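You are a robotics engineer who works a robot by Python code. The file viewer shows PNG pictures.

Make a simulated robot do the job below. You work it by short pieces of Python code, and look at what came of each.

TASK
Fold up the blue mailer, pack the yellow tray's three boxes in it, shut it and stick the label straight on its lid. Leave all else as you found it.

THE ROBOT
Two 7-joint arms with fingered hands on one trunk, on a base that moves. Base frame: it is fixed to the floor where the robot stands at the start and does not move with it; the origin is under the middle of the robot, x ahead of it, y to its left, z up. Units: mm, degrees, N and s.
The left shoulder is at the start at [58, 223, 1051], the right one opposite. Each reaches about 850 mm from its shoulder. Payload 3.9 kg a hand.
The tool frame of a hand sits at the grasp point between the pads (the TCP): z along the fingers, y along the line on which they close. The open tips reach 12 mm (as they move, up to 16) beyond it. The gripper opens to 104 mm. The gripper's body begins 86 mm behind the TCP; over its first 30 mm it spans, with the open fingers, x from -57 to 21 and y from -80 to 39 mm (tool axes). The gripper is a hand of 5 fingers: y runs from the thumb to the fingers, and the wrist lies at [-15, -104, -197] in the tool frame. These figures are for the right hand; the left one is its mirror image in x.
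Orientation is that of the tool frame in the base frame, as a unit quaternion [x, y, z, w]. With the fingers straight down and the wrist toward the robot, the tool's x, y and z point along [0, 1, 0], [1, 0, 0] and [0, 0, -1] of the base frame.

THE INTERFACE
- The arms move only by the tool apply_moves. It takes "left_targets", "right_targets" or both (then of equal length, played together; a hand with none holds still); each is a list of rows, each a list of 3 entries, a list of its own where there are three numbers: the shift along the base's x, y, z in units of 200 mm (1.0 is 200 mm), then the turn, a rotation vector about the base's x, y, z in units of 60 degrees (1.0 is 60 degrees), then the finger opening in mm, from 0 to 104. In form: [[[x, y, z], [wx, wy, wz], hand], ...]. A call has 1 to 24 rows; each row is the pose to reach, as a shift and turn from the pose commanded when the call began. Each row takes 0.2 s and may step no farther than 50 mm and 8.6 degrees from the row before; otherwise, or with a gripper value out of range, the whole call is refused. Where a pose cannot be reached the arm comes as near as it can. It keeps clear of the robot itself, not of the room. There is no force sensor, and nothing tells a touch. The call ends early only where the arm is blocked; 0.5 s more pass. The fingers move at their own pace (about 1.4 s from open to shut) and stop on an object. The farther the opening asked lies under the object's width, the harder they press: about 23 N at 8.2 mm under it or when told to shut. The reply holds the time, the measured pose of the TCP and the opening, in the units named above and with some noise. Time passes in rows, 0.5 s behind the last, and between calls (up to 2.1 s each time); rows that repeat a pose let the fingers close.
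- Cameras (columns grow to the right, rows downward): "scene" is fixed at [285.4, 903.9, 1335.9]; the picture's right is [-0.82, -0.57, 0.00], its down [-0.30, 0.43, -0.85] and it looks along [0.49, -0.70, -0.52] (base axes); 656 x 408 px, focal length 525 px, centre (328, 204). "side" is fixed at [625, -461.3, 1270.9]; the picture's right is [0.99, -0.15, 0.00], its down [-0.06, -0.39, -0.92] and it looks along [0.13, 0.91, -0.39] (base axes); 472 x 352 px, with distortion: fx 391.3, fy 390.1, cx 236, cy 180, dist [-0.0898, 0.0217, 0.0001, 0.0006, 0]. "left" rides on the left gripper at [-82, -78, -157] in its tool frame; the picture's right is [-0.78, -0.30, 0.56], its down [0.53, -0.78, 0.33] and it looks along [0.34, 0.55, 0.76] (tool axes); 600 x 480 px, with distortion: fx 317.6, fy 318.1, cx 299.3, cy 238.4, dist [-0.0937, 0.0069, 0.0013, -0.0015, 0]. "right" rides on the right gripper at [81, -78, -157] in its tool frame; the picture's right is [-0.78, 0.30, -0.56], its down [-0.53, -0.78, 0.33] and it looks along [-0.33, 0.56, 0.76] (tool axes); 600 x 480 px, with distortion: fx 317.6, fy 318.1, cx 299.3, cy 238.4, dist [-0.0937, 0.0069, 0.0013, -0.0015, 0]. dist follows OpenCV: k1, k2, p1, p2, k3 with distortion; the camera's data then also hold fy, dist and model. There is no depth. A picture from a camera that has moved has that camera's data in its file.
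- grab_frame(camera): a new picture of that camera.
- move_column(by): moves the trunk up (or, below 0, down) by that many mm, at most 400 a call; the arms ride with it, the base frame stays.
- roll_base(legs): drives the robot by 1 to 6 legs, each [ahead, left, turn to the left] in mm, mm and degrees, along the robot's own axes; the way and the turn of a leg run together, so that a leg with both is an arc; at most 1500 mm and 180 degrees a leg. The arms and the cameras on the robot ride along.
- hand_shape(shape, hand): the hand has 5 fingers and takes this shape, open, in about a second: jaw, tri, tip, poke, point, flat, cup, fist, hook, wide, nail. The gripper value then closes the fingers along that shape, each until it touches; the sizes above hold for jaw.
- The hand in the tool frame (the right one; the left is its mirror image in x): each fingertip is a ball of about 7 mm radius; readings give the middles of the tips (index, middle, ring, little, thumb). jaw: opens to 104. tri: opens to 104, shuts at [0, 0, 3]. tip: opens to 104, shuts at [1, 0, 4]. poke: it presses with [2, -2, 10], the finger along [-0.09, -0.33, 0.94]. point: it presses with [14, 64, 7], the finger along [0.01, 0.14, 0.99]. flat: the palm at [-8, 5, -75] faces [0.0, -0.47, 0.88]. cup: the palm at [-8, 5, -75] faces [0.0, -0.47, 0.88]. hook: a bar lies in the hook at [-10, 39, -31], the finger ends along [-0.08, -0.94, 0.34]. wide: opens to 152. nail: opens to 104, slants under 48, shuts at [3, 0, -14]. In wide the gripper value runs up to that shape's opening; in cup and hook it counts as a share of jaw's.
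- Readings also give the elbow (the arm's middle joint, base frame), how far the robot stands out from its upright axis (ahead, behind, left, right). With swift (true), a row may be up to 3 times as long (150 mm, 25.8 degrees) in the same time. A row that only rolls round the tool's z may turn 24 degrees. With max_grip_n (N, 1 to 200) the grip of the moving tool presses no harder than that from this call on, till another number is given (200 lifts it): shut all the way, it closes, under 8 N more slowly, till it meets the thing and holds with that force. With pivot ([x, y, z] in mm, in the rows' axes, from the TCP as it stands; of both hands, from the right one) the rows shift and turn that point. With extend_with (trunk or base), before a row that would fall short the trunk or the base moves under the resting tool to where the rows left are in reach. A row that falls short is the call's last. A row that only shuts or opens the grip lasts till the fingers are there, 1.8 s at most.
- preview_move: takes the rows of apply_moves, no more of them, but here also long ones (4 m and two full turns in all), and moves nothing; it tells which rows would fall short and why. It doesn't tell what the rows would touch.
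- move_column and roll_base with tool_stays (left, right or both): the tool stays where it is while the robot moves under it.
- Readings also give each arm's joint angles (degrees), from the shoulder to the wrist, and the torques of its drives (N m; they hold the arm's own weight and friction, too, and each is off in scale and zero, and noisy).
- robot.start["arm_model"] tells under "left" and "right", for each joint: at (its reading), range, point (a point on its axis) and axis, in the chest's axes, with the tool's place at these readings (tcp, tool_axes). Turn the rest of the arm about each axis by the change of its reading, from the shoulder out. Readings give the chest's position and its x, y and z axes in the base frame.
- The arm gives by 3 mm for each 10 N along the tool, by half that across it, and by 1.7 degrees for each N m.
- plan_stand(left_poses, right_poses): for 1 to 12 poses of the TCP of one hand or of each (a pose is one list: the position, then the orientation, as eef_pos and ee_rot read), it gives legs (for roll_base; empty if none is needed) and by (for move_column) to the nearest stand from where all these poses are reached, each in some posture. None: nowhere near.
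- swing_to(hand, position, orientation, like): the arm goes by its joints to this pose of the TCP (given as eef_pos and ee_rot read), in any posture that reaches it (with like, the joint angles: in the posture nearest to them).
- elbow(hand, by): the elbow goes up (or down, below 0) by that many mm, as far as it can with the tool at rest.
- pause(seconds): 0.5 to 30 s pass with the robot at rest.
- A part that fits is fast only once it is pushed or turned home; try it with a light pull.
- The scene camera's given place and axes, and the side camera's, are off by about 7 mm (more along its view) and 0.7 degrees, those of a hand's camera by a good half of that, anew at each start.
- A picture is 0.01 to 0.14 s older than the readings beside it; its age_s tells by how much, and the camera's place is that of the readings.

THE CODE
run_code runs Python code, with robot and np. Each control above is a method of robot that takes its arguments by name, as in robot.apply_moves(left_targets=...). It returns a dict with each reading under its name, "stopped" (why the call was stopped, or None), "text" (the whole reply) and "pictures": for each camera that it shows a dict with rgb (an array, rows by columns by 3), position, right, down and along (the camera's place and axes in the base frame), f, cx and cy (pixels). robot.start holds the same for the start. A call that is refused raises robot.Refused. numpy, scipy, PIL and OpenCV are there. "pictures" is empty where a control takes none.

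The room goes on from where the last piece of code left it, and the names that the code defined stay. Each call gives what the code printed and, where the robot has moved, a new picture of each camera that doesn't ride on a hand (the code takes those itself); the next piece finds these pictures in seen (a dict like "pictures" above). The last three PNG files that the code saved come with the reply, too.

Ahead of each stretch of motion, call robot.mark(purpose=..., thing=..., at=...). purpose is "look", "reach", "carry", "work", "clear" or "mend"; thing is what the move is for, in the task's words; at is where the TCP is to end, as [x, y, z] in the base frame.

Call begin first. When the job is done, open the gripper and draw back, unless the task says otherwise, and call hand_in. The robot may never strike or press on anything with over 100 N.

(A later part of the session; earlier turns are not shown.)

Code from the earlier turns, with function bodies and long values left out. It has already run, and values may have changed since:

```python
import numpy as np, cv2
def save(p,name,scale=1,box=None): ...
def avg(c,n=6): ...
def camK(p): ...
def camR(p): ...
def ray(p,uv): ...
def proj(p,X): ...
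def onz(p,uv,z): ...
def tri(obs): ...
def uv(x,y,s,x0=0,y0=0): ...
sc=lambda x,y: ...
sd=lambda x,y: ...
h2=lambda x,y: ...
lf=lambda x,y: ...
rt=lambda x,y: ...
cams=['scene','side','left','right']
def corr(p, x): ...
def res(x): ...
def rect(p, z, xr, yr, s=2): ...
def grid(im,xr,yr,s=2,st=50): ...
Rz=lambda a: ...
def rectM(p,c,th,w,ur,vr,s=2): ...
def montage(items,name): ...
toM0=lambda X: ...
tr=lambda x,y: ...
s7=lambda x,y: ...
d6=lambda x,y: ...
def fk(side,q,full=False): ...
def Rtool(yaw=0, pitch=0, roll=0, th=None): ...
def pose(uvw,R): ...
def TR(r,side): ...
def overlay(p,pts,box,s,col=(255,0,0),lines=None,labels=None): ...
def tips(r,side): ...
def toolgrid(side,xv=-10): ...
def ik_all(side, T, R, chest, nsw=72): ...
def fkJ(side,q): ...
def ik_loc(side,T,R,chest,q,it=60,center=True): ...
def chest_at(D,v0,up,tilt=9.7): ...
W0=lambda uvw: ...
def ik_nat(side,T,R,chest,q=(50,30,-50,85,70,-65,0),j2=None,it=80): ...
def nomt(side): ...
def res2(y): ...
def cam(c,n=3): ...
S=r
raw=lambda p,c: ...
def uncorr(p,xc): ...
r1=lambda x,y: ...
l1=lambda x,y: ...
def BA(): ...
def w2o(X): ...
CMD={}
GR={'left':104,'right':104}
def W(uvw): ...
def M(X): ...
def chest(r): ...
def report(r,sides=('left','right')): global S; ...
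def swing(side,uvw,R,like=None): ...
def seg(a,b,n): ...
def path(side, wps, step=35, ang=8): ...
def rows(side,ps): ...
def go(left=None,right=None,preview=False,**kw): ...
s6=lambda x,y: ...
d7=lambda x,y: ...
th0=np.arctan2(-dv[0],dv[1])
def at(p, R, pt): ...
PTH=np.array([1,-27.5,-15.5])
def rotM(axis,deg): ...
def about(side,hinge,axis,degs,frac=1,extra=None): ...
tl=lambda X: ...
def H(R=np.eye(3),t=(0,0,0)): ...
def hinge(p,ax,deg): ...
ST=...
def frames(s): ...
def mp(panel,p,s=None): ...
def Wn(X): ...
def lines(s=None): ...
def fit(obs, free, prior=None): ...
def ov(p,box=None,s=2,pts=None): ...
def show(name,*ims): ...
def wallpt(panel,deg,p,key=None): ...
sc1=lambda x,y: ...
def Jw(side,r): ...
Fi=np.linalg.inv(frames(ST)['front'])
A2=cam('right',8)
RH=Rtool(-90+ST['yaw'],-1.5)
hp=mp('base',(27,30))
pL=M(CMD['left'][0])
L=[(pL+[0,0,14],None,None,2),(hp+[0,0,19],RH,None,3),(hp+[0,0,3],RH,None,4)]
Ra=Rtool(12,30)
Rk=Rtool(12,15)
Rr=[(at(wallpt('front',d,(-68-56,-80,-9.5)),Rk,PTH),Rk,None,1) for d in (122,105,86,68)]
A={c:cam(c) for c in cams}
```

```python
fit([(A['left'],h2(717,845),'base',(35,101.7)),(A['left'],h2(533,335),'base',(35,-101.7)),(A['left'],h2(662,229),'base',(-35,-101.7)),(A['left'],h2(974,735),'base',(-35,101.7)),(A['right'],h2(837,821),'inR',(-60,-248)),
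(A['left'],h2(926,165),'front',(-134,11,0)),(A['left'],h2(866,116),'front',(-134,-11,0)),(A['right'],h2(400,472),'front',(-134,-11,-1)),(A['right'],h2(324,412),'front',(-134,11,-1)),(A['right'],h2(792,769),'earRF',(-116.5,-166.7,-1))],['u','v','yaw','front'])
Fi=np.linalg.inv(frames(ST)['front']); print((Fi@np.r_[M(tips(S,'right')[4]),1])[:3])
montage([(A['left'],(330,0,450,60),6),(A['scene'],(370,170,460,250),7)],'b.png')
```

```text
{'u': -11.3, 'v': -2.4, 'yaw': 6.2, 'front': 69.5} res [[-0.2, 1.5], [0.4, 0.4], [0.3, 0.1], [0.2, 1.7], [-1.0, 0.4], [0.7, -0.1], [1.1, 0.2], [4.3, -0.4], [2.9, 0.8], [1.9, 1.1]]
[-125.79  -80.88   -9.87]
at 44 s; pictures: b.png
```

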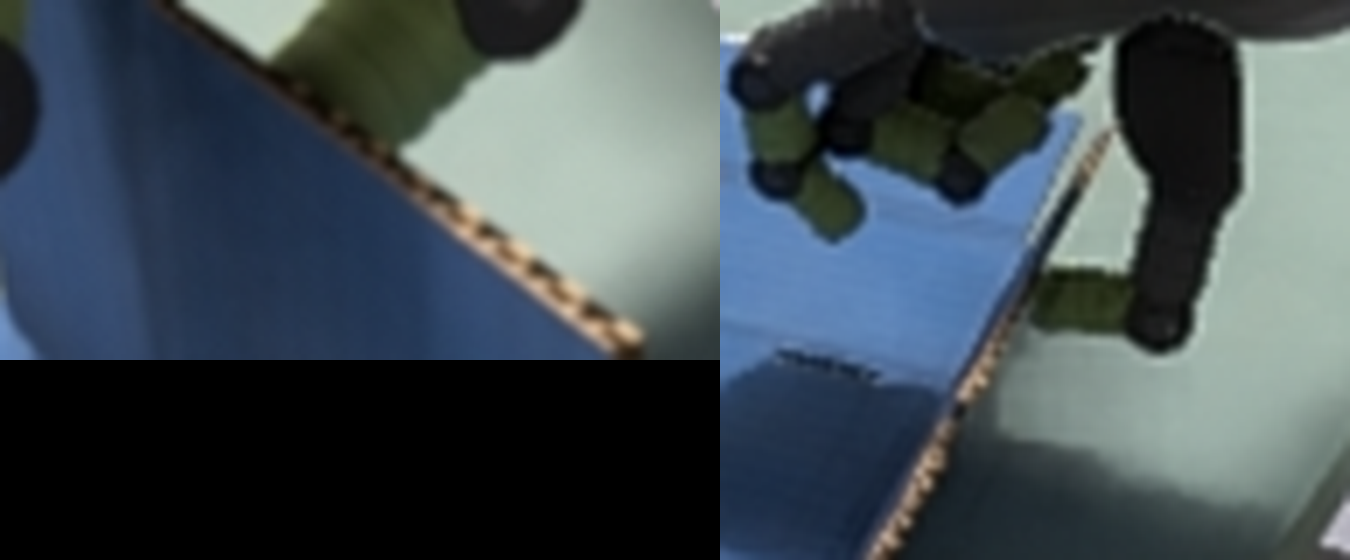

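```python
Rr=[]
for d in (80,96,112,127,140,149):
    Rk=Rtool(12-6*(d-68)/81,15-12*(d-68)/81); Rr.append((at(wallpt('front',d,(-68-56,-83,-9.8)),Rk,PTH),Rk,None,1))
robot.mark(purpose='work',thing='blue mailer, front wall',at=W(Rr[-1][0]).tolist())
go(right=Rr)
print(S['right_fingertips'])
A={c:cam(c) for c in cams}
ST['front']=149
show('a.png',ov(A['left']));show('b.png',ov(A['right']))
```

```text
left tcp [10.68 28.08 10.51] err [ 1.57 -3.06  7.51] 2.1deg g 101.5 q [ 53.  21. -52.  81.  74. -72. -42.] tq [10.04, 2.16, -0.01, 0.97, -0.41, -2.16, -0.31]
   tips [[10.4, -31.2, 8.1], [28.5, -28.2, 7.1], [45.3, -28.7, 11.3], [59.7, -23.5, 30.5], [4.6, 87.5, 9.4]]
right tcp [ -1.37 -85.81  28.31] err [-2.36 -0.16  5.11] 0.3deg g 40.9 q [ 55.  34. -68. 111.  25. -81.  63.] tq [12.1, 3.89, 5.23, 1.04, -1.45, 0.63, 0.07]
   tips [[25.8, -81.4, 42.7], [-6.1, -94.6, 75.2], [-8.4, -111.6, 83.0], [-9.1, -123.8, 89.7], [-30.0, -87.5, 42.4]]
  >> right joints allow a turn about the tool's z of: [50.0, -220.0]
[[1.5, 28.2, -12.9], [-8.1, -3.2, -47.1], [-24.8, -6.9, -55.2], [-36.8, -8.6, -62.0], [1.5, -27.9, -15.6]]
at 46 s; pictures: scene, side, a.png, b.png
```

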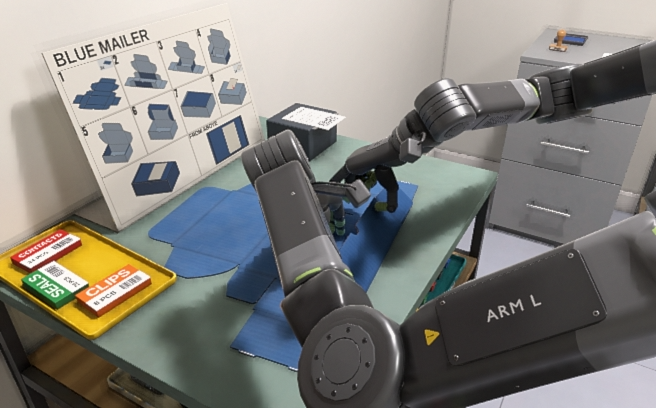

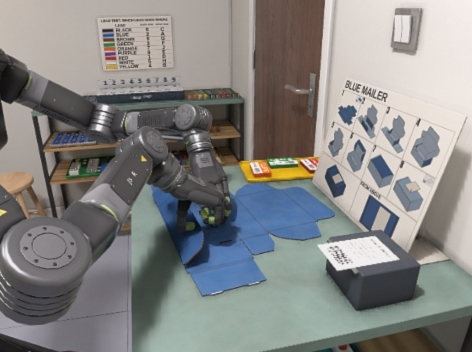

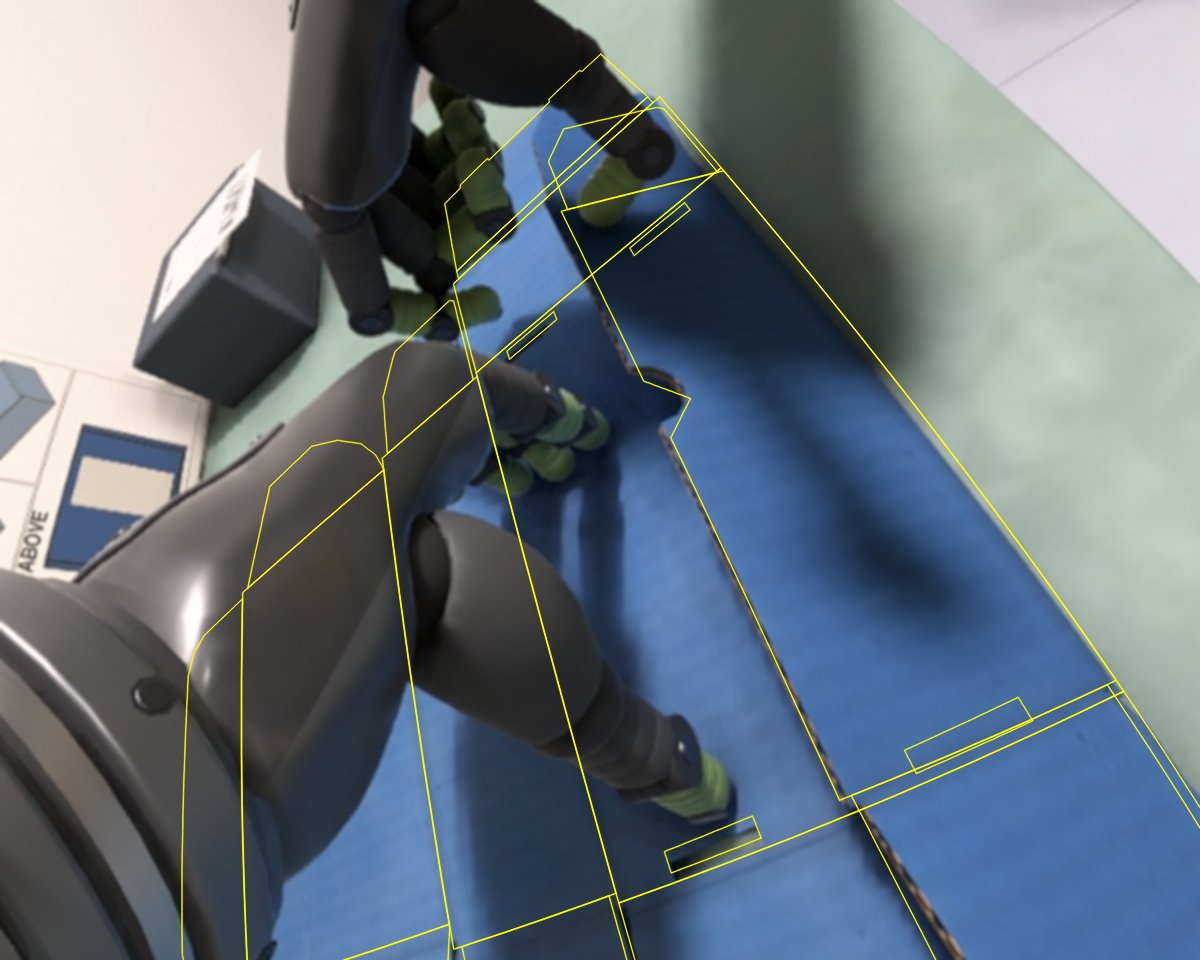

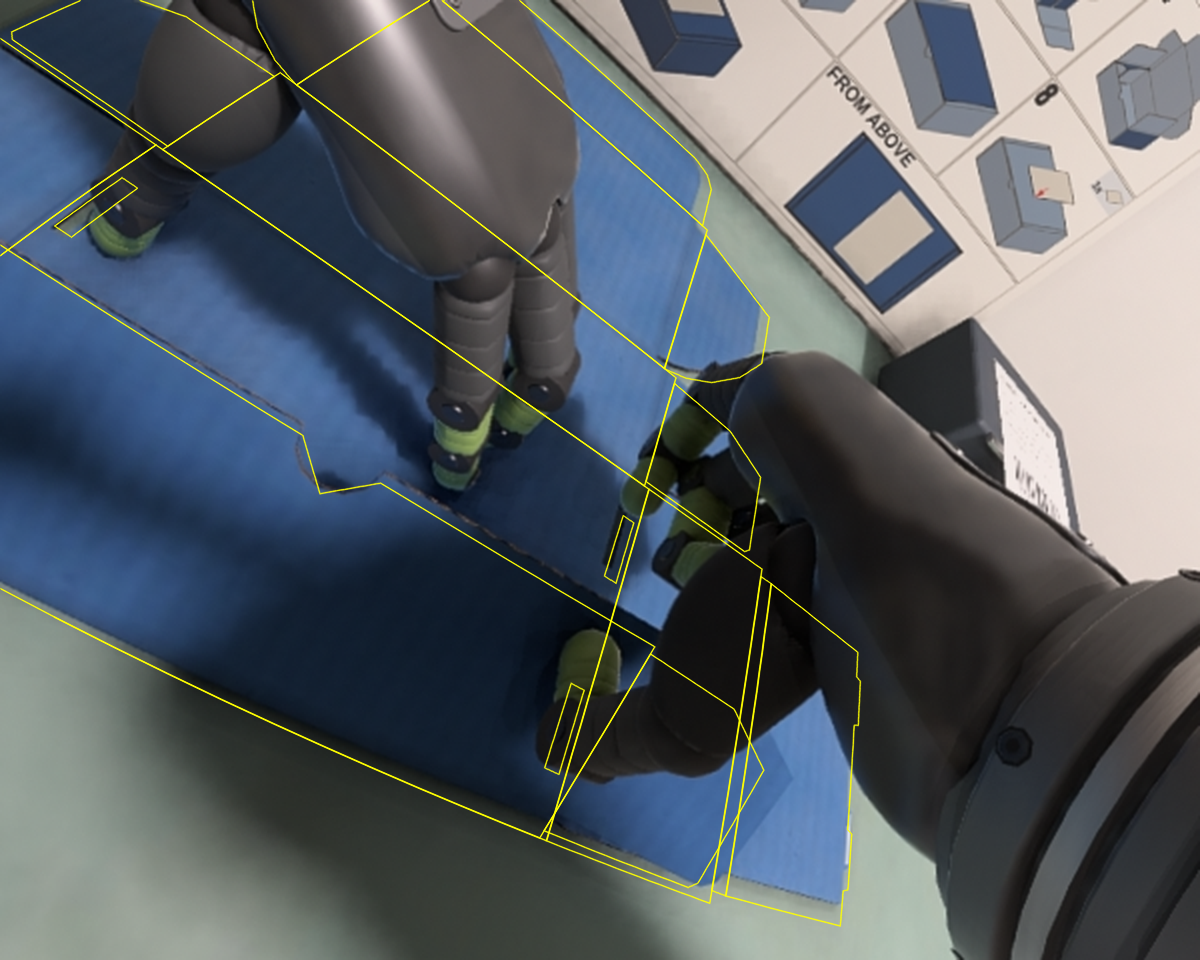

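```python
fit([(A['left'],h2(717,852),'base',(35,101.7)),(A['left'],h2(622,905),'base',(68,107)),(A['right'],h2(613,540),'base',(35,-101.7)),(A['right'],h2(838,902),'inR',(-60,-248)),(A['right'],h2(660,358),'lid',(135.5,-99)),
(A['left'],h2(660,430),'front',(-134,11,-1)),(A['left'],h2(632,368),'front',(-134,-11,-1)),(A['left'],h2(843,802),'front',(-134,104.5,-1)),(A['right'],h2(386,475),'front',(-134,-11,-2)),(A['right'],h2(300,420),'front',(-134,11,-2)),(A['right'],h2(791,778),'earRF',(-116.5,-166.7,-2))],['u','v','yaw','front','earRF'])
Rr=[]
for d in (135,118,98,78,58):
    Rk=Rtool(6+6*(149-d)/91,3+12*(149-d)/91); Rr.append((at(wallpt('front',d,(-68-56,-83,-9.8)),Rk,PTH),Rk,None,1))
robot.mark(purpose='clear',thing='blue mailer, front wall',at=W(Rr[-1][0]).tolist())
go(right=Rr)
A={c:cam(c) for c in cams}
ST['front']=70; ST['earRF']=0
show('a.png',ov(A['left']));show('b.png',ov(A['right']))
```

```text
{'u': -8.3, 'v': -1.0, 'yaw': 7.4, 'front': 144.0, 'earRF': -10.5} res [[-3.7, 0.5], [-1.9, 3.9], [2.9, -2.8], [1.9, 0.6], [1.6, 0.4], [1.7, -0.3], [1.4, 2.4], [1.5, -0.8], [-1.1, -0.2], [1.1, 3.2], [0.4, -0.3]]
left tcp [11.22 28.53 10.01] err [ 2.11 -2.6   7.01] 2.2deg g 101.4 q [ 53.  22. -52.  82.  74. -72. -42.] tq [9.7, 2.55, -0.06, 0.94, -0.63, -1.66, -0.25]
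   tips [[10.7, -30.8, 7.9], [28.8, -27.8, 6.8], [45.6, -28.4, 11.0], [60.1, -23.2, 30.1], [5.3, 87.9, 8.7]]
right tcp [-73.43 -91.7   34.11] err [-0.77 -0.2  -0.33] 0.1deg g 40.6 q [ 46.  43. -73. 131.   6. -78.  70.] tq [10.35, 3.94, 4.8, 5.04, -0.71, 0.5, 0.0]
   tips [[-50.4, -85.2, 53.9], [-86.7, -102.8, 78.8], [-88.8, -120.3, 85.6], [-89.6, -132.8, 91.8], [-102.8, -96.5, 40.8]]
  >> right joints allow a turn about the tool's z of: [70.0, -280.0]
at 47 s; pictures: scene, side, a.png, b.png
```

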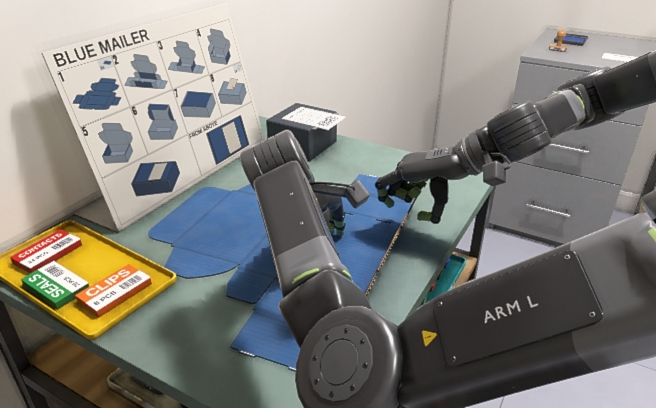

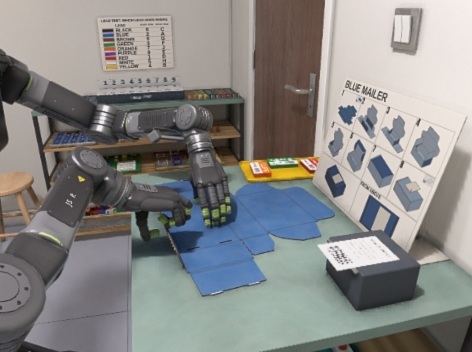

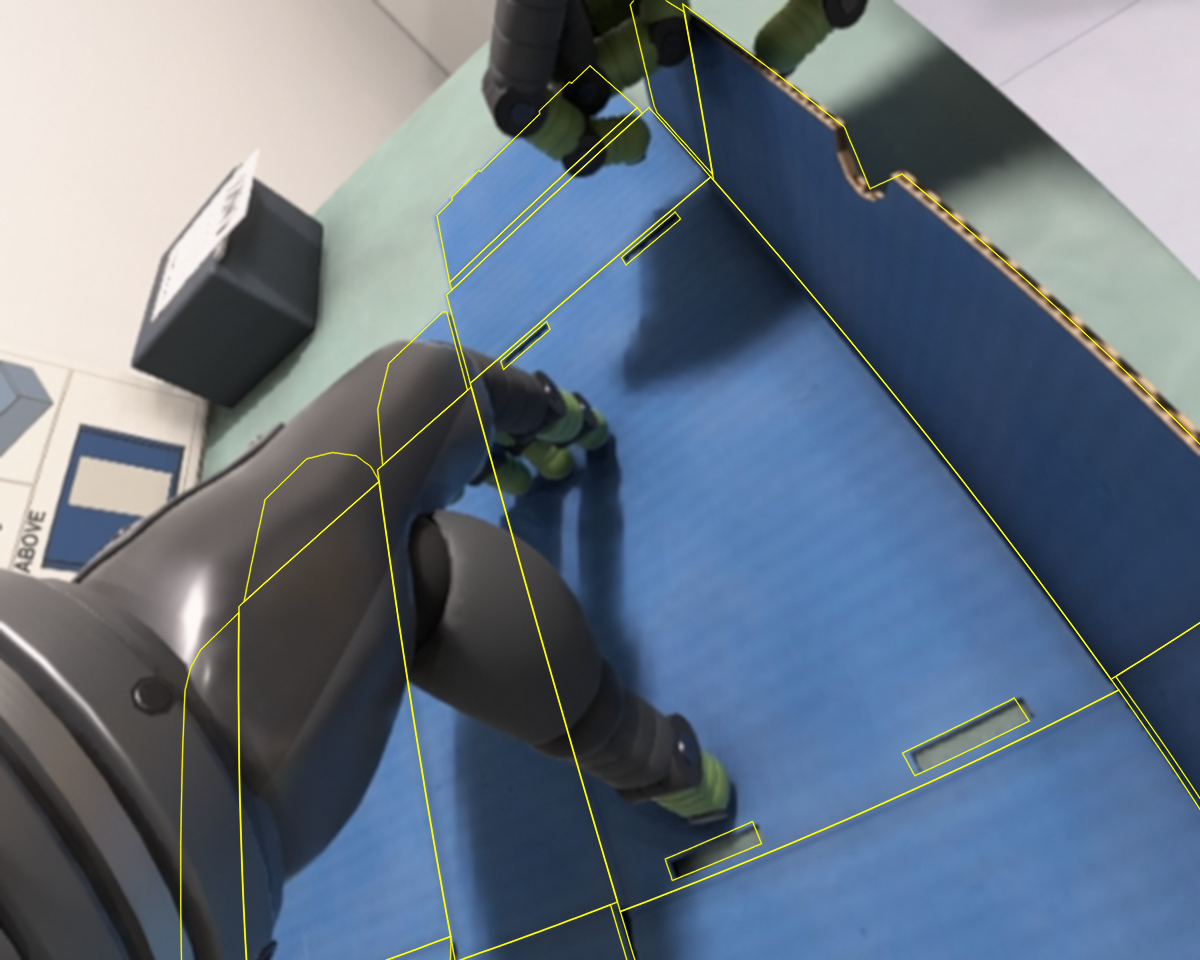

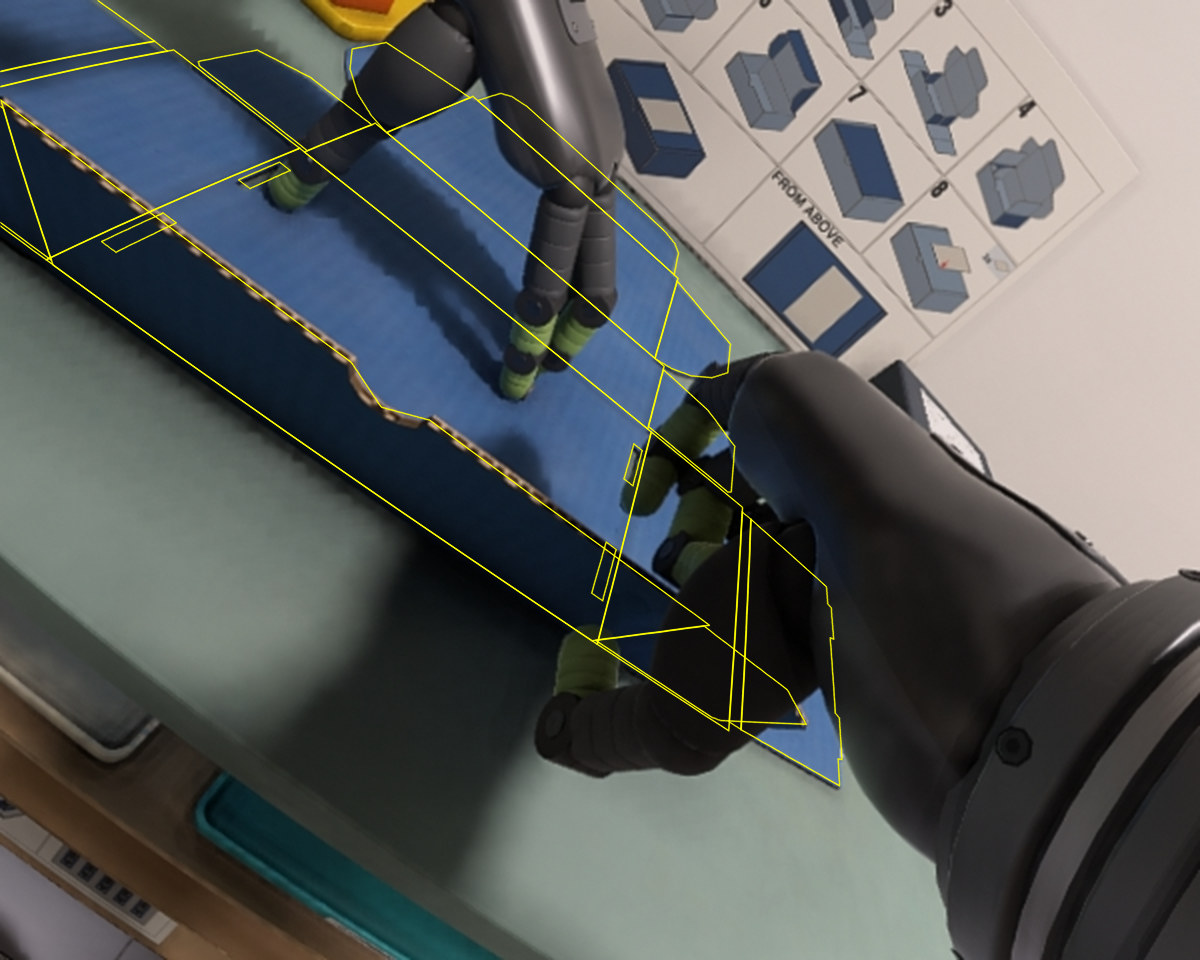

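```python
fit([(A['left'],h2(716,851),'base',(35,101.7)),(A['left'],h2(525,345),'base',(35,-101.7)),(A['left'],h2(651,238),'base',(-35,-101.7)),(A['left'],h2(969,736),'base',(-35,101.7)),(A['right'],h2(839,785),'inR',(-60,-248)),
(A['left'],h2(896,177),'front',(-134,11,0)),(A['left'],h2(836,126),'front',(-134,-11,0)),(A['right'],h2(430,421),'front',(-134,-11,-1)),(A['right'],h2(353,360),'front',(-134,11,-1))],['u','v','yaw','front'])
yb=ST['yaw']; RP=Rtool(yb,90-ST['front'])
pL=M(CMD['left'][0]); pR=M(CMD['right'][0])
pin=mp('front',(-68-45,-10,-1)); pre=mp('front',(-68-88,-10,-1))
L=[(pL+[0,0,30],None,None,2),(pL+[-15,-3,82],Rtool(-65,2),90,3),(pre+[4,2,12],Rtool(yb-8,16),55,8),(pre,RP,50,1),(pin,RP,45,3)]
Rr=[(pR+[-6,-10,42],None,None,2),([-30,-200,105],Rtool(40,18),None,5),([45,-290,95],Rtool(84,23),None,7)]
print(len(path('left',L)),len(path('right',Rr)))
go(left=L,right=Rr,preview=True)
for n,sd_,p,R in[('pinch','left',pin,RP),('tilt','left',[-140,-15,52],Rtool(0,39)),('hold','left',[-144,-15,5],Rtool(0,0))]:
    q,e,el=ik_nat(sd_,W(p),R,chest(S)); print(n,q.round(),round(e,1),M(el).round())
```

```text
{'u': -9.1, 'v': -0.8, 'yaw': 7.6, 'front': 71.9} res [[-0.2, 0.0], [0.1, 0.2], [-0.1, -0.2], [-0.1, -0.4], [0.0, -0.1], [-0.2, -1.2], [0.9, 0.9], [0.4, -1.4], [-0.2, 0.3]]
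17 14
17 rows: every row is in reach
left fingertips at the last pose, as now bent (base frame): [[636.0, 300.0, 881.0], [631.0, 317.0, 879.0], [628.0, 334.0, 884.0], [616.0, 347.0, 901.0], [523.0, 282.0, 845.0]]
right fingertips at the last pose, as now bent (base frame): [[735.0, 59.0, 940.0], [744.0, 17.0, 960.0], [760.0, 10.0, 965.0], [772.0, 5.0, 971.0], [733.0, 8.0, 921.0]]
pinch [ 10.  -7. -50. 118. -43. -91.  43.] 0.0 [-406.  169.   27.]
tilt [-12.   0. -53. 125. -67. -60.  49.] 0.0 [-535.  208.   26.]
hold [   7.   -6.  -45.  122.  -27. -101.   33.] 0.0 [-422.  173.   24.]
at 47 s; pictures: scene, side
```

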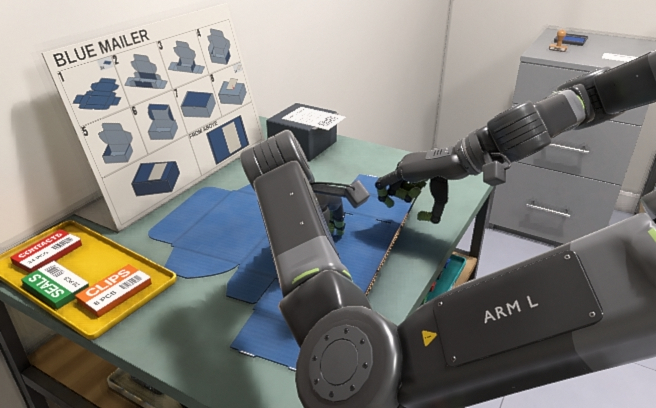

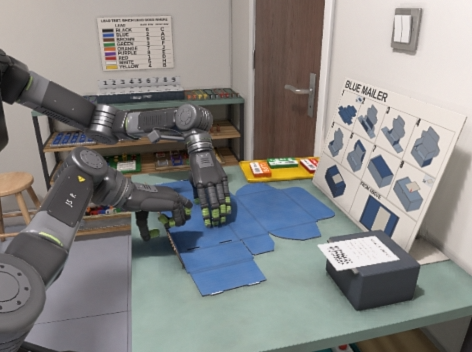

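```python
robot.mark(purpose='reach',thing='blue mailer, front wall',at=W(pin).tolist())
go(left=L+[(pin,RP,0,1)],right=Rr)
r=robot.hand_shape(shape='flat',hand='right'); GR['right']=104; report(r); print(r['right_fingertips'],r['left_fingertips'])
A={c:cam(c) for c in cams}
show('a.png',ov(A['left']));show('b.png',ov(A['right']))
```

```text
left tcp [-91.65 -21.89  42.81] err [-1.63 -0.17  0.35] 0.4deg g 0.0 q [  33.    7.  -70.  118.  -24. -107.   68.] tq [11.03, -3.63, 3.79, 4.71, -0.83, 0.43, -0.07]
   tips [[-87.7, -28.0, 39.3], [-88.9, -11.6, 40.4], [-93.2, 4.7, 43.1], [-100.5, 19.9, 54.8], [-100.1, -23.7, 36.4]]
right tcp [  45.47 -289.34   95.21] err [0.47 0.66 0.21] 0.2deg g 40.6 q [ 67.  51. -63.  58. 134. -80. -88.] tq [15.31, 6.14, 5.12, 3.02, 1.03, 0.02, 0.14]
   tips [[46.2, -268.5, 118.2], [51.4, -311.6, 137.2], [67.3, -319.8, 143.2], [78.8, -325.3, 148.7], [41.0, -320.2, 97.8]]
  >> left joints allow a turn about the tool's z of: [290.0, -20.0]
  >> right joints allow a turn about the tool's z of: [60.0, -50.0]
left tcp [-91.55 -21.9   42.71] err [-1.53 -0.18  0.25] 0.3deg g 0.0 q [  33.    7.  -70.  118.  -24. -107.   68.] tq [11.39, -4.45, 3.79, 4.83, -0.89, 0.36, -0.06]
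   tips [[-87.6, -28.0, 39.2], [-88.8, -11.6, 40.3], [-93.1, 4.7, 43.0], [-100.4, 19.9, 54.8], [-100.0, -23.7, 36.3]]
right tcp [  45.58 -290.45   95.21] err [ 0.58 -0.45  0.21] 0.2deg g 96.1 q [ 67.  51. -63.  58. 133. -80. -88.] tq [14.92, 4.97, 5.69, 3.27, 1.18, 0.16, 0.1]
   tips [[43.0, -211.9, 152.7], [65.5, -203.0, 151.3], [85.6, -218.1, 145.2], [106.5, -245.6, 148.0], [0.0, -256.6, 158.5]]
[[10.8, 94.2, -22.2], [-10.7, 104.0, -16.5], [-32.3, 89.7, -16.0], [-55.9, 67.6, -28.6], [48.9, 51.5, -46.7]] [[-6.6, 1.9, 4.3], [9.8, 3.1, 3.6], [26.6, 1.9, 0.4], [42.6, 0.6, -12.4], [-0.7, -10.2, 3.4]]
at 55 s; pictures: scene, side, a.png, b.png
```

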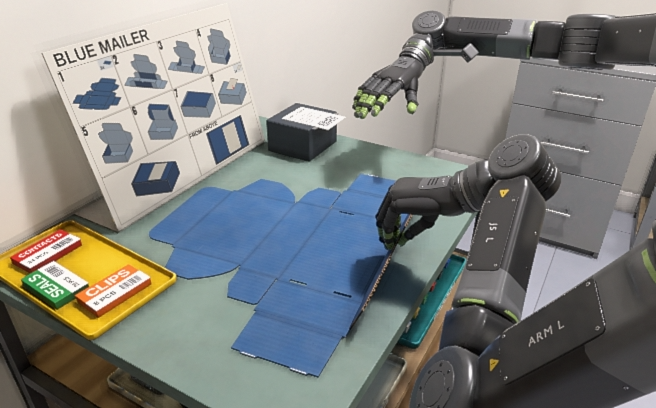

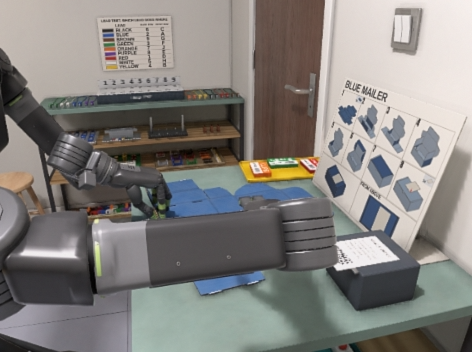

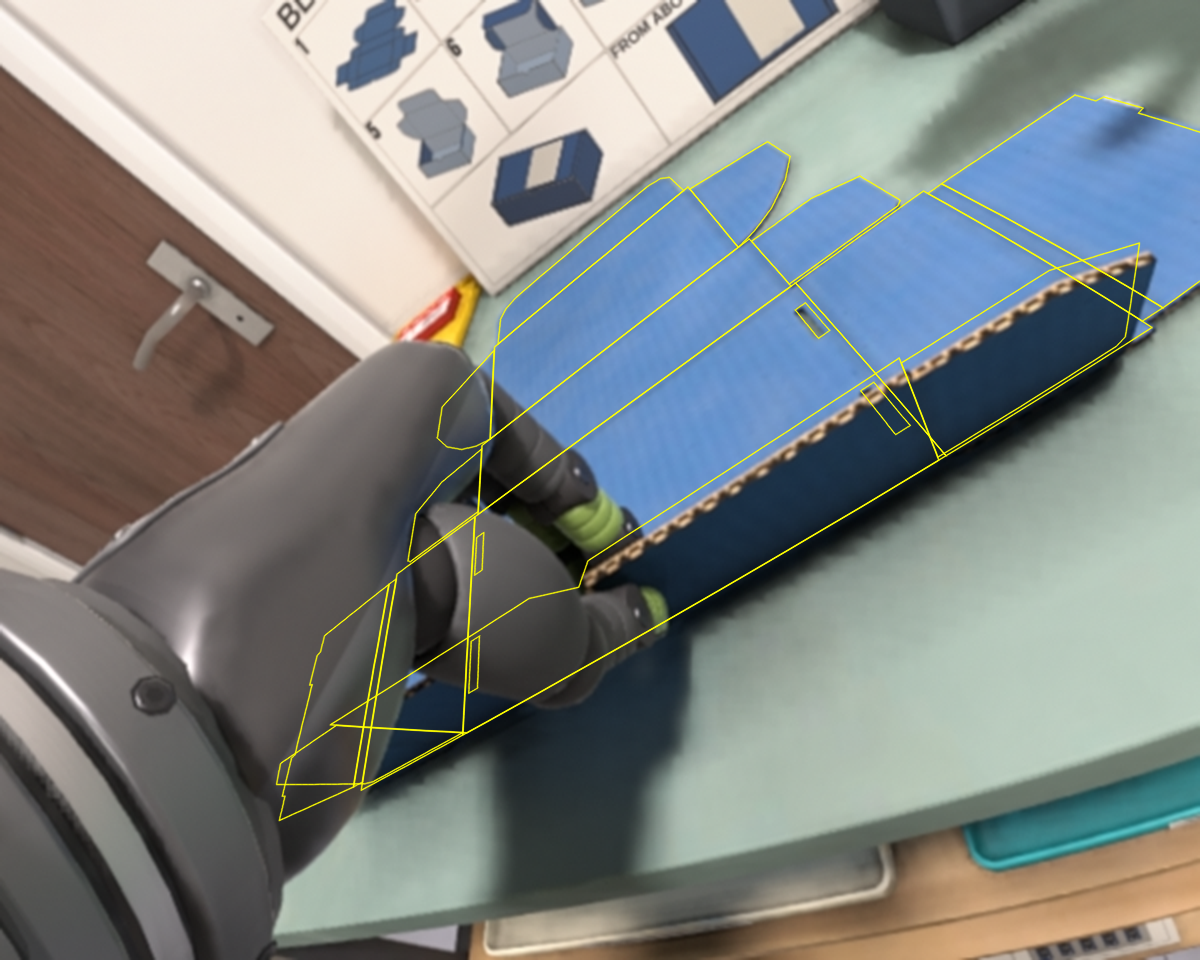

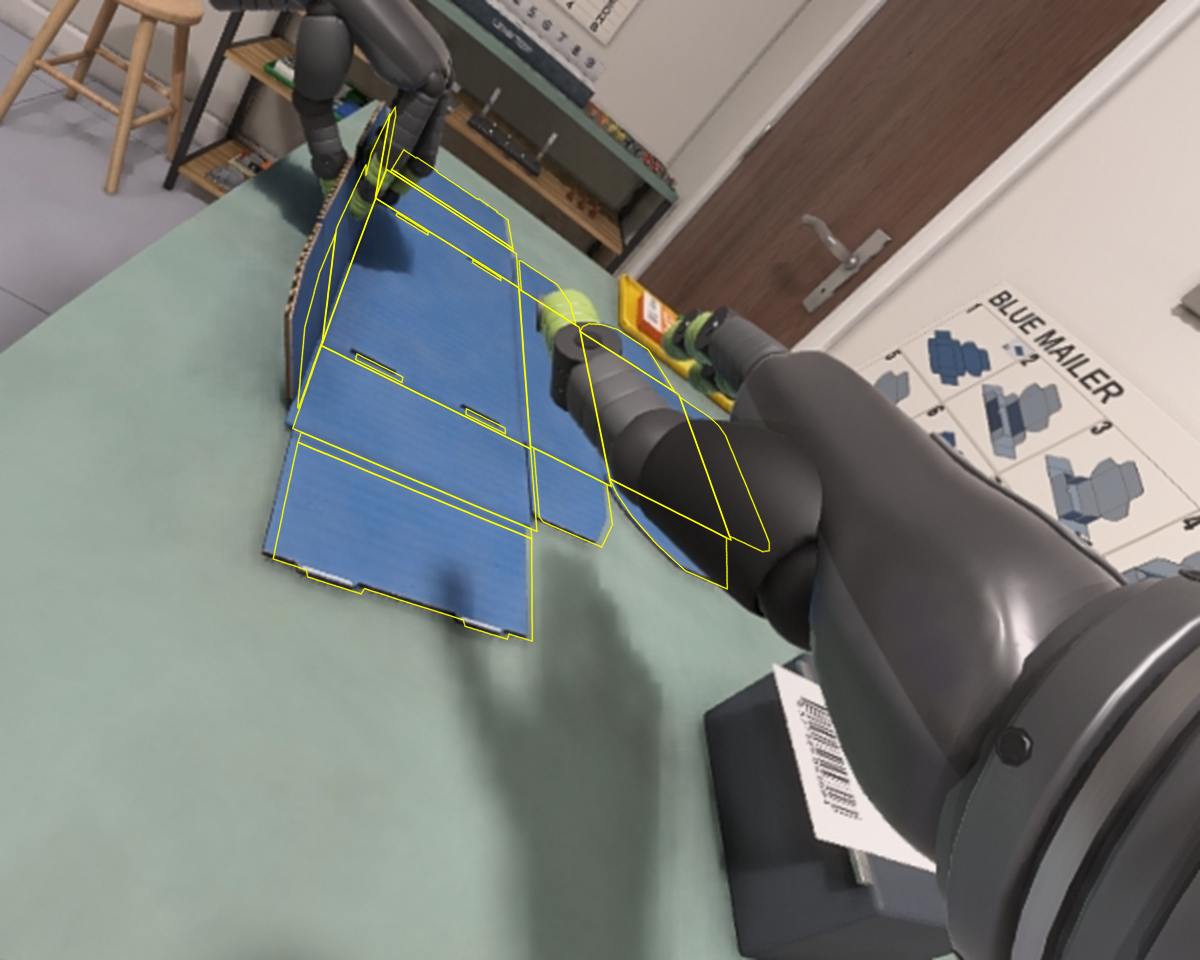

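```python
def carry(side,s_from,s_to,panel='base'):
    D=frames(s_to)[panel]@np.linalg.inv(frames(s_from)[panel]); T,R=CMD[side]
    return (D@np.r_[M(T),1])[:3], Rz(th0)@D[:3,:3]@Rz(th0).T@R
def tilted(s,deg,lift,roll=0):
    # base turned about its front crease
    s2=dict(s,tilt=deg,roll=roll); s2['w']=0
    d=mp('base',(-68,0),s)-mp('base',(-68,0),s2); s2['u']+=d[0]; s2['v']+=d[1]; s2['w']=d[2]+lift; return s2
S1=dict(ST,u=-35,v=-2,yaw=2); S2=dict(ST,u=-70,v=15,yaw=0); S3=tilted(S2,28,8)
L=[(*carry('left',ST,S1),None,2),(*carry('left',ST,tilted(S2,6,4)),None,2),(*carry('left',ST,S3),None,4)]
print([w[0] for w in L])
go(left=L,preview=True)
PFT=np.array([48.9,51.5,-46.7]); RF=Rtool(86,26)
Rr=[(at(mp('base',(121,-240,28),S2),RF,PFT),RF,None),(at(mp('base',(121,-90,25.5),S2),RF,PFT),RF,None),(at(mp('base',(77,-90,58),S2),RF,PFT),RF,None),(at(mp('base',(34,-90,48),S2),RF,PFT),RF,None)]
print([w[0] for w in Rr])
go(right=Rr,preview=True)
for w in Rr:
    q,e,el=ik_loc('right',W(w[0]),w[1],chest(S),S['right_joint angles'],center=False); print(q.round(),round(e,1),M(el).round(), (w[0]+Rz(th0).T@w[1]@[-15,-104,-197]).round())
```

```text
[array([-117.54,  -14.89,   42.46]), array([-157.29,    5.  ,   44.67]), array([-171.12,    5.  ,   38.48])]
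8 rows: every row is in reach
left fingertips at the last pose, as now bent (base frame): [[500.0, 308.0, 860.0], [500.0, 324.0, 860.0], [495.0, 341.0, 862.0], [484.0, 356.0, 870.0], [491.0, 313.0, 852.0]]
[array([  97.98, -254.16,  -36.55]), array([  97.98, -104.16,  -39.05]), array([  53.98, -104.16,   -6.55]), array([  10.98, -104.16,  -16.55])]
14 rows: right hand would fall short: row 5, 6, 7 (row 5: joint 4 at its end (1 is at the shoulder); short by 31.0 mm and 1.0 degrees; another posture of the arm reaches the last pose; with extend_with the robot looks for a place from which the rows are in reach)
right fingertips at the last pose, as now bent (base frame): [[674.0, 295.0, 867.0], [696.0, 307.0, 867.0], [717.0, 294.0, 859.0], [741.0, 270.0, 861.0], [637.0, 246.0, 871.0]]
[  68.   20.  -64.    2.  131.  -91. -117.] 14.9 [-185. -342.  216.] [ 100. -435.   95.]
[  63.   18.  -66.   29.  131.  -71. -101.] 0.0 [-184. -310.  195.] [ 100. -285.   92.]
[ 59.  33. -67.  59. 129. -60. -88.] 0.0 [-221. -386.  193.] [  56. -285.  125.]
[ 54.  39. -68.  72. 129. -54. -85.] 0.0 [-250. -418.  187.] [  13. -285.  115.]
at 55 s; pictures: scene, side
```

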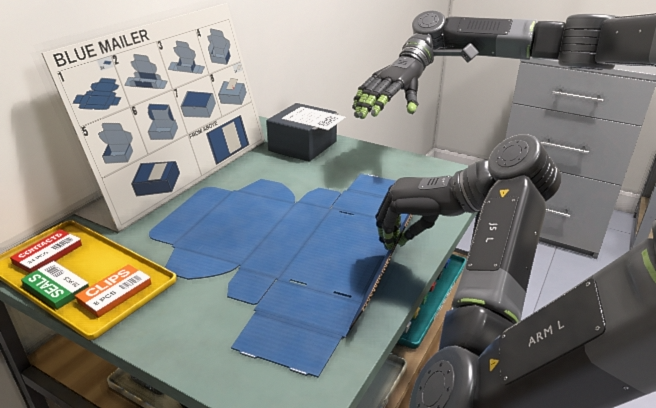

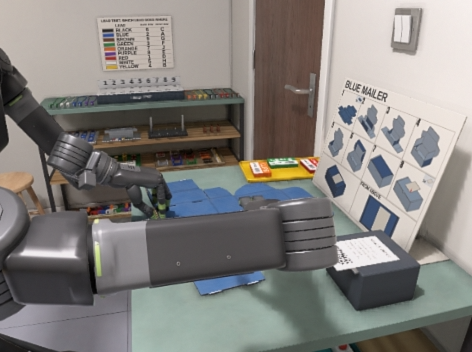

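```python
robot.mark(purpose='carry',thing='blue mailer, tilt its back up',at=W(L[-1][0]).tolist())
RE=Rtool(72,26); pE=at(mp('base',(116,-232,60),S2),RE,PFT)
go(left=L,right=[(pE,RE,None,8)])
ST.update(tilted(S2,18,8)); ST.update(front=62,back=-8,lid=-4)
A={c:cam(c) for c in cams}
show('a.png',ov(A['left']));show('b.png',ov(A['right'])); show('c.png',ov(A['scene'],(140,120,490,390),4))
```

```text
left tcp [-171.34    5.09   37.81] err [-0.22  0.09 -0.67] 0.5deg g 0.0 q [ 20.  20. -90. 125. -67. -96.  76.] tq [6.35, -2.2, 2.71, 6.26, -0.93, 0.27, -0.11]
   tips [[-167.0, -1.1, 37.2], [-166.5, 16.4, 36.2], [-171.3, 33.2, 38.0], [-180.3, 47.2, 47.4], [-174.9, 3.8, 29.4]]
right tcp [  84.67 -257.06   -5.19] err [ 0.14 -0.4  -0.64] 0.3deg g 0.0 q [ 58.  42. -62.  49. 136. -65. -94.] tq [16.35, 5.98, 5.38, 3.73, 0.91, 0.03, 0.15]
   tips [[97.4, -181.0, 58.3], [122.1, -177.8, 57.7], [140.0, -194.0, 58.3], [152.5, -225.4, 59.9], [54.4, -216.5, 61.4]]
  >> left joints allow a turn about the tool's z of: [280.0, -60.0]
  >> right joints allow a turn about the tool's z of: [50.0, -30.0]
at 57 s; pictures: scene, side, a.png, b.png, c.png
```

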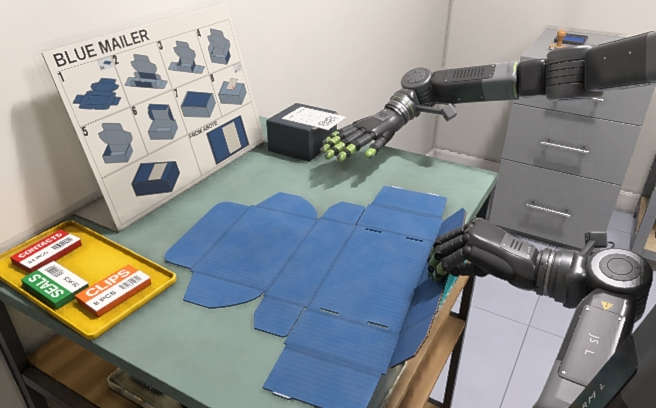

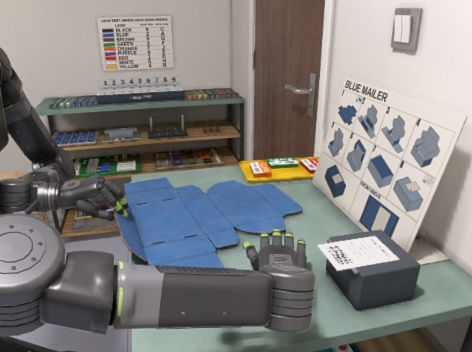

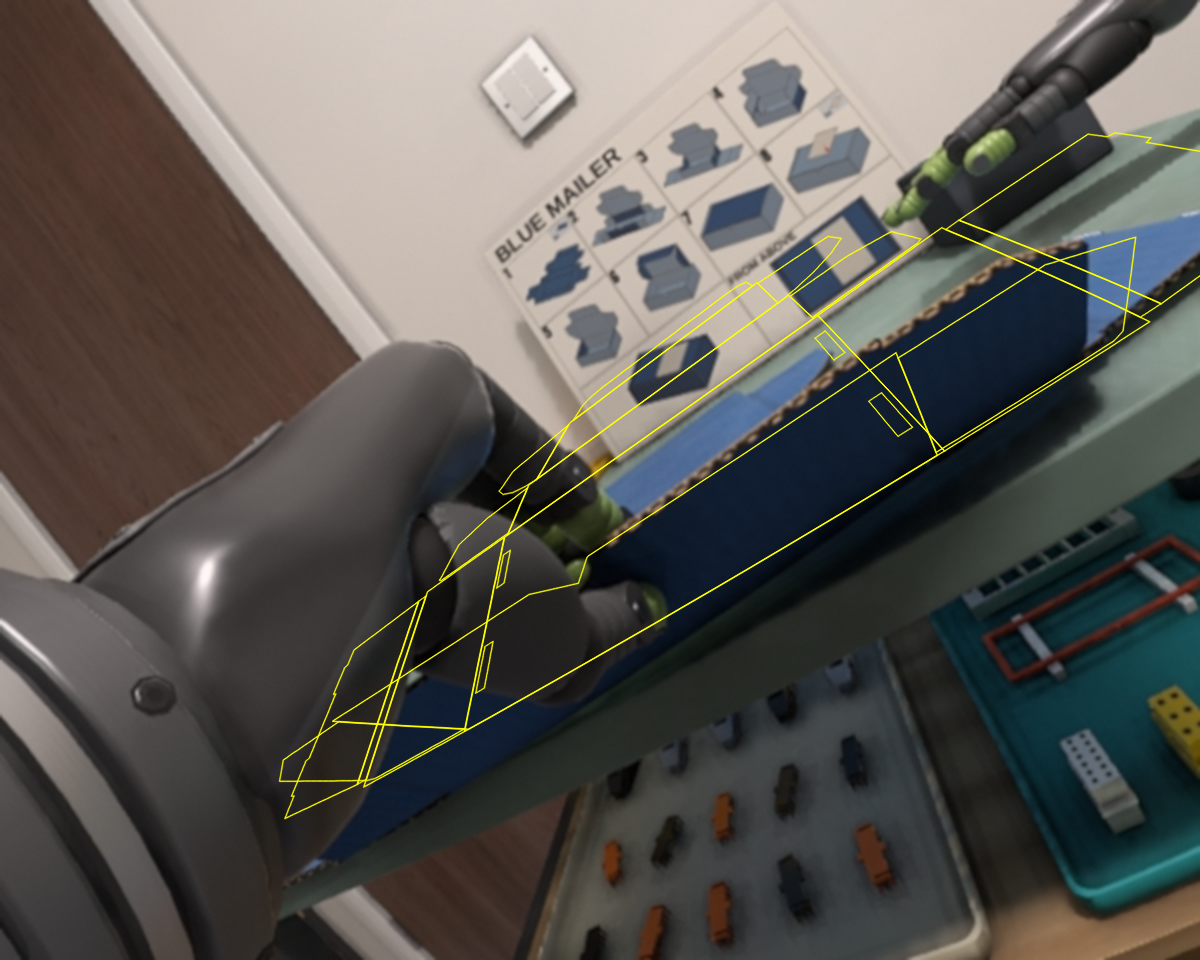

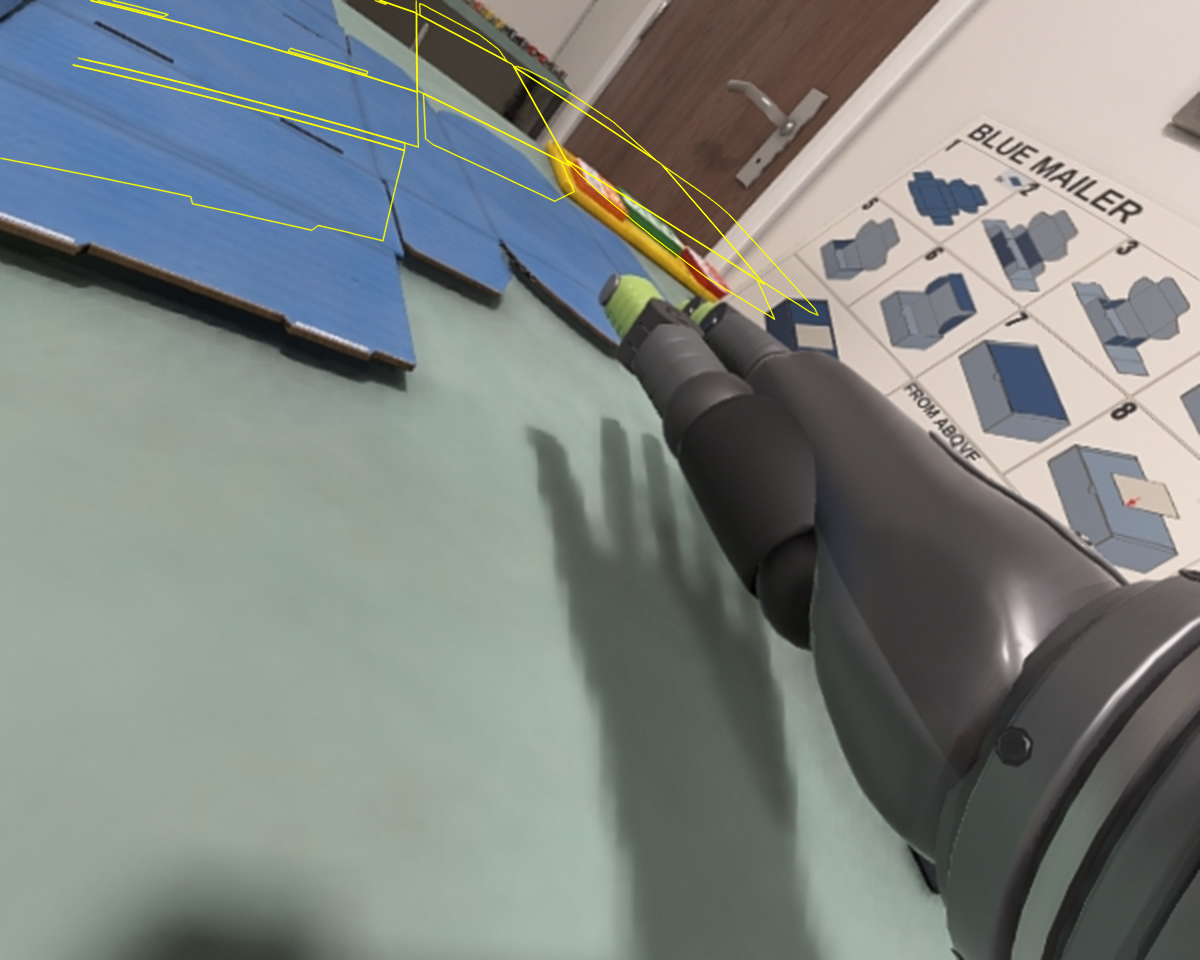

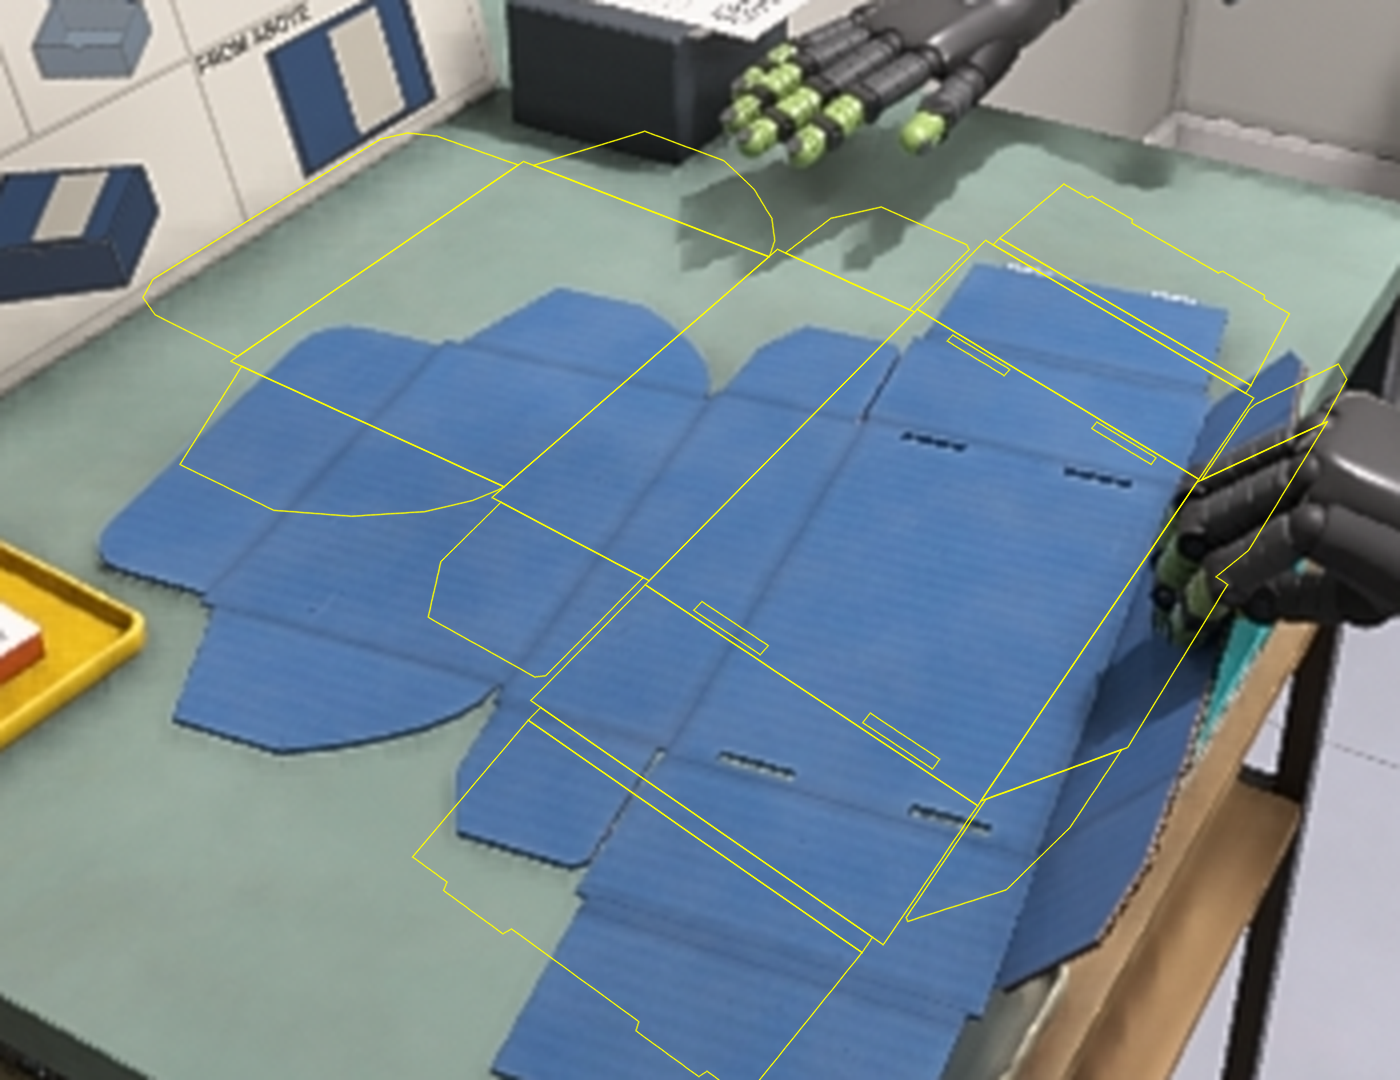

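```python
sq=lambda x,y:uv(x,y,4,140,120)
ST.update(tilt=0,w=2,back=0,lid=0,front=50)
obs=[(A['scene'],sq(933,441),'base',(35,-101.7)),(A['scene'],sq(1097,477),'base',(-35,-101.7)),(A['scene'],sq(757,765),'base',(35,101.7)),(A['scene'],sq(949,818),'base',(-35,101.7)),
(A['scene'],sq(561,288),'dustR',(236,-155.3)),(A['scene'],sq(174,718),'dustL',(236,155.3)),(A['scene'],sq(806,326),'earRB',(116.5,-166.7)),(A['scene'],sq(456,829),'earLB',(116.5,166.7)),(A['scene'],sq(972,263),'inR',(60,-248)),(A['scene'],sq(1228,310),'inR',(-60,-248)),
(A['scene'],sq(1098,941),'earLF',(-116.5,166.7)),(A['scene'],sq(1291,351),'earRF',(-116.5,-166.7)),(A['left'],h2(1086,241),'earRF',(-116.5,-166.7,-1)),(A['left'],h2(1088,345),'earRF',(-72,-166.7,-1)),
(A['right'],h2(414,364),'inR',(60,-248)),(A['right'],h2(135,42),'base',(-35,-101.7)),(A['right'],h2(311,135),'base',(35,-101.7)),(A['right'],h2(500,292),'earRB',(116.5,-166.7))]
fit(obs,['u','v','w','yaw','tilt','roll','front','back','lid','outR'])
show('a.png',ov(A['left'],s=1.5),ov(A['right'],s=1.5)); show('c.png',ov(A['scene'],(140,120,490,408),3))
Fi=np.linalg.inv(frames(ST)['front']); print([(Fi@np.r_[M(t),1])[:3] for t in tips(S,'left')]); print(S['left_fingertips'],S['right_fingertips'])
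print(mp('base',(-68,-107)),mp('base',(-68,107)),mp('base',(68,0)))
```

```text
{'u': -81.3, 'v': 29.5, 'w': 2.8, 'yaw': 8.2, 'tilt': 0.4, 'roll': -1.2, 'front': 51.6, 'back': 0.0, 'lid': -0.3, 'outR': -0.0} res [[0.7, 0.3], [0.5, 0.4], [0.0, -0.1], [0.6, 0.4], [0.2, 0.1], [0.4, -0.2], [0.6, -0.1], [0.4, 0.3], [1.6, 0.1], [0.4, 0.6], [0.3, -0.6], [0.8, 0.0], [-0.1, 0.0], [-1.3, 0.5], [0.2, -0.1], [-0.5, 0.0], [0.9, 0.5], [1.9, 0.9]]
[array([-108.08,  -18.78,    5.08]), array([-105.67,   -1.5 ,    7.01]), array([-108.92,   15.76,    6.54]), array([-120.81,   30.71,    7.26]), array([-106.57,  -12.67,   -5.26])]
[[-6.2, 2.6, 3.5], [11.3, 2.1, 4.7], [28.1, 0.0, 0.0], [42.2, 0.5, -12.9], [-1.4, -8.5, 3.2]] [[11.7, 96.3, -23.9], [-10.8, 105.7, -18.7], [-32.9, 97.2, -23.5], [-54.6, 74.5, -36.2], [41.4, 55.2, -47.3]]
[-133.4   -86.13    4.71] [-163.9   125.64    0.09] [-14.05  39.16   3.25]
at 57 s; pictures: a.png, c.png
```

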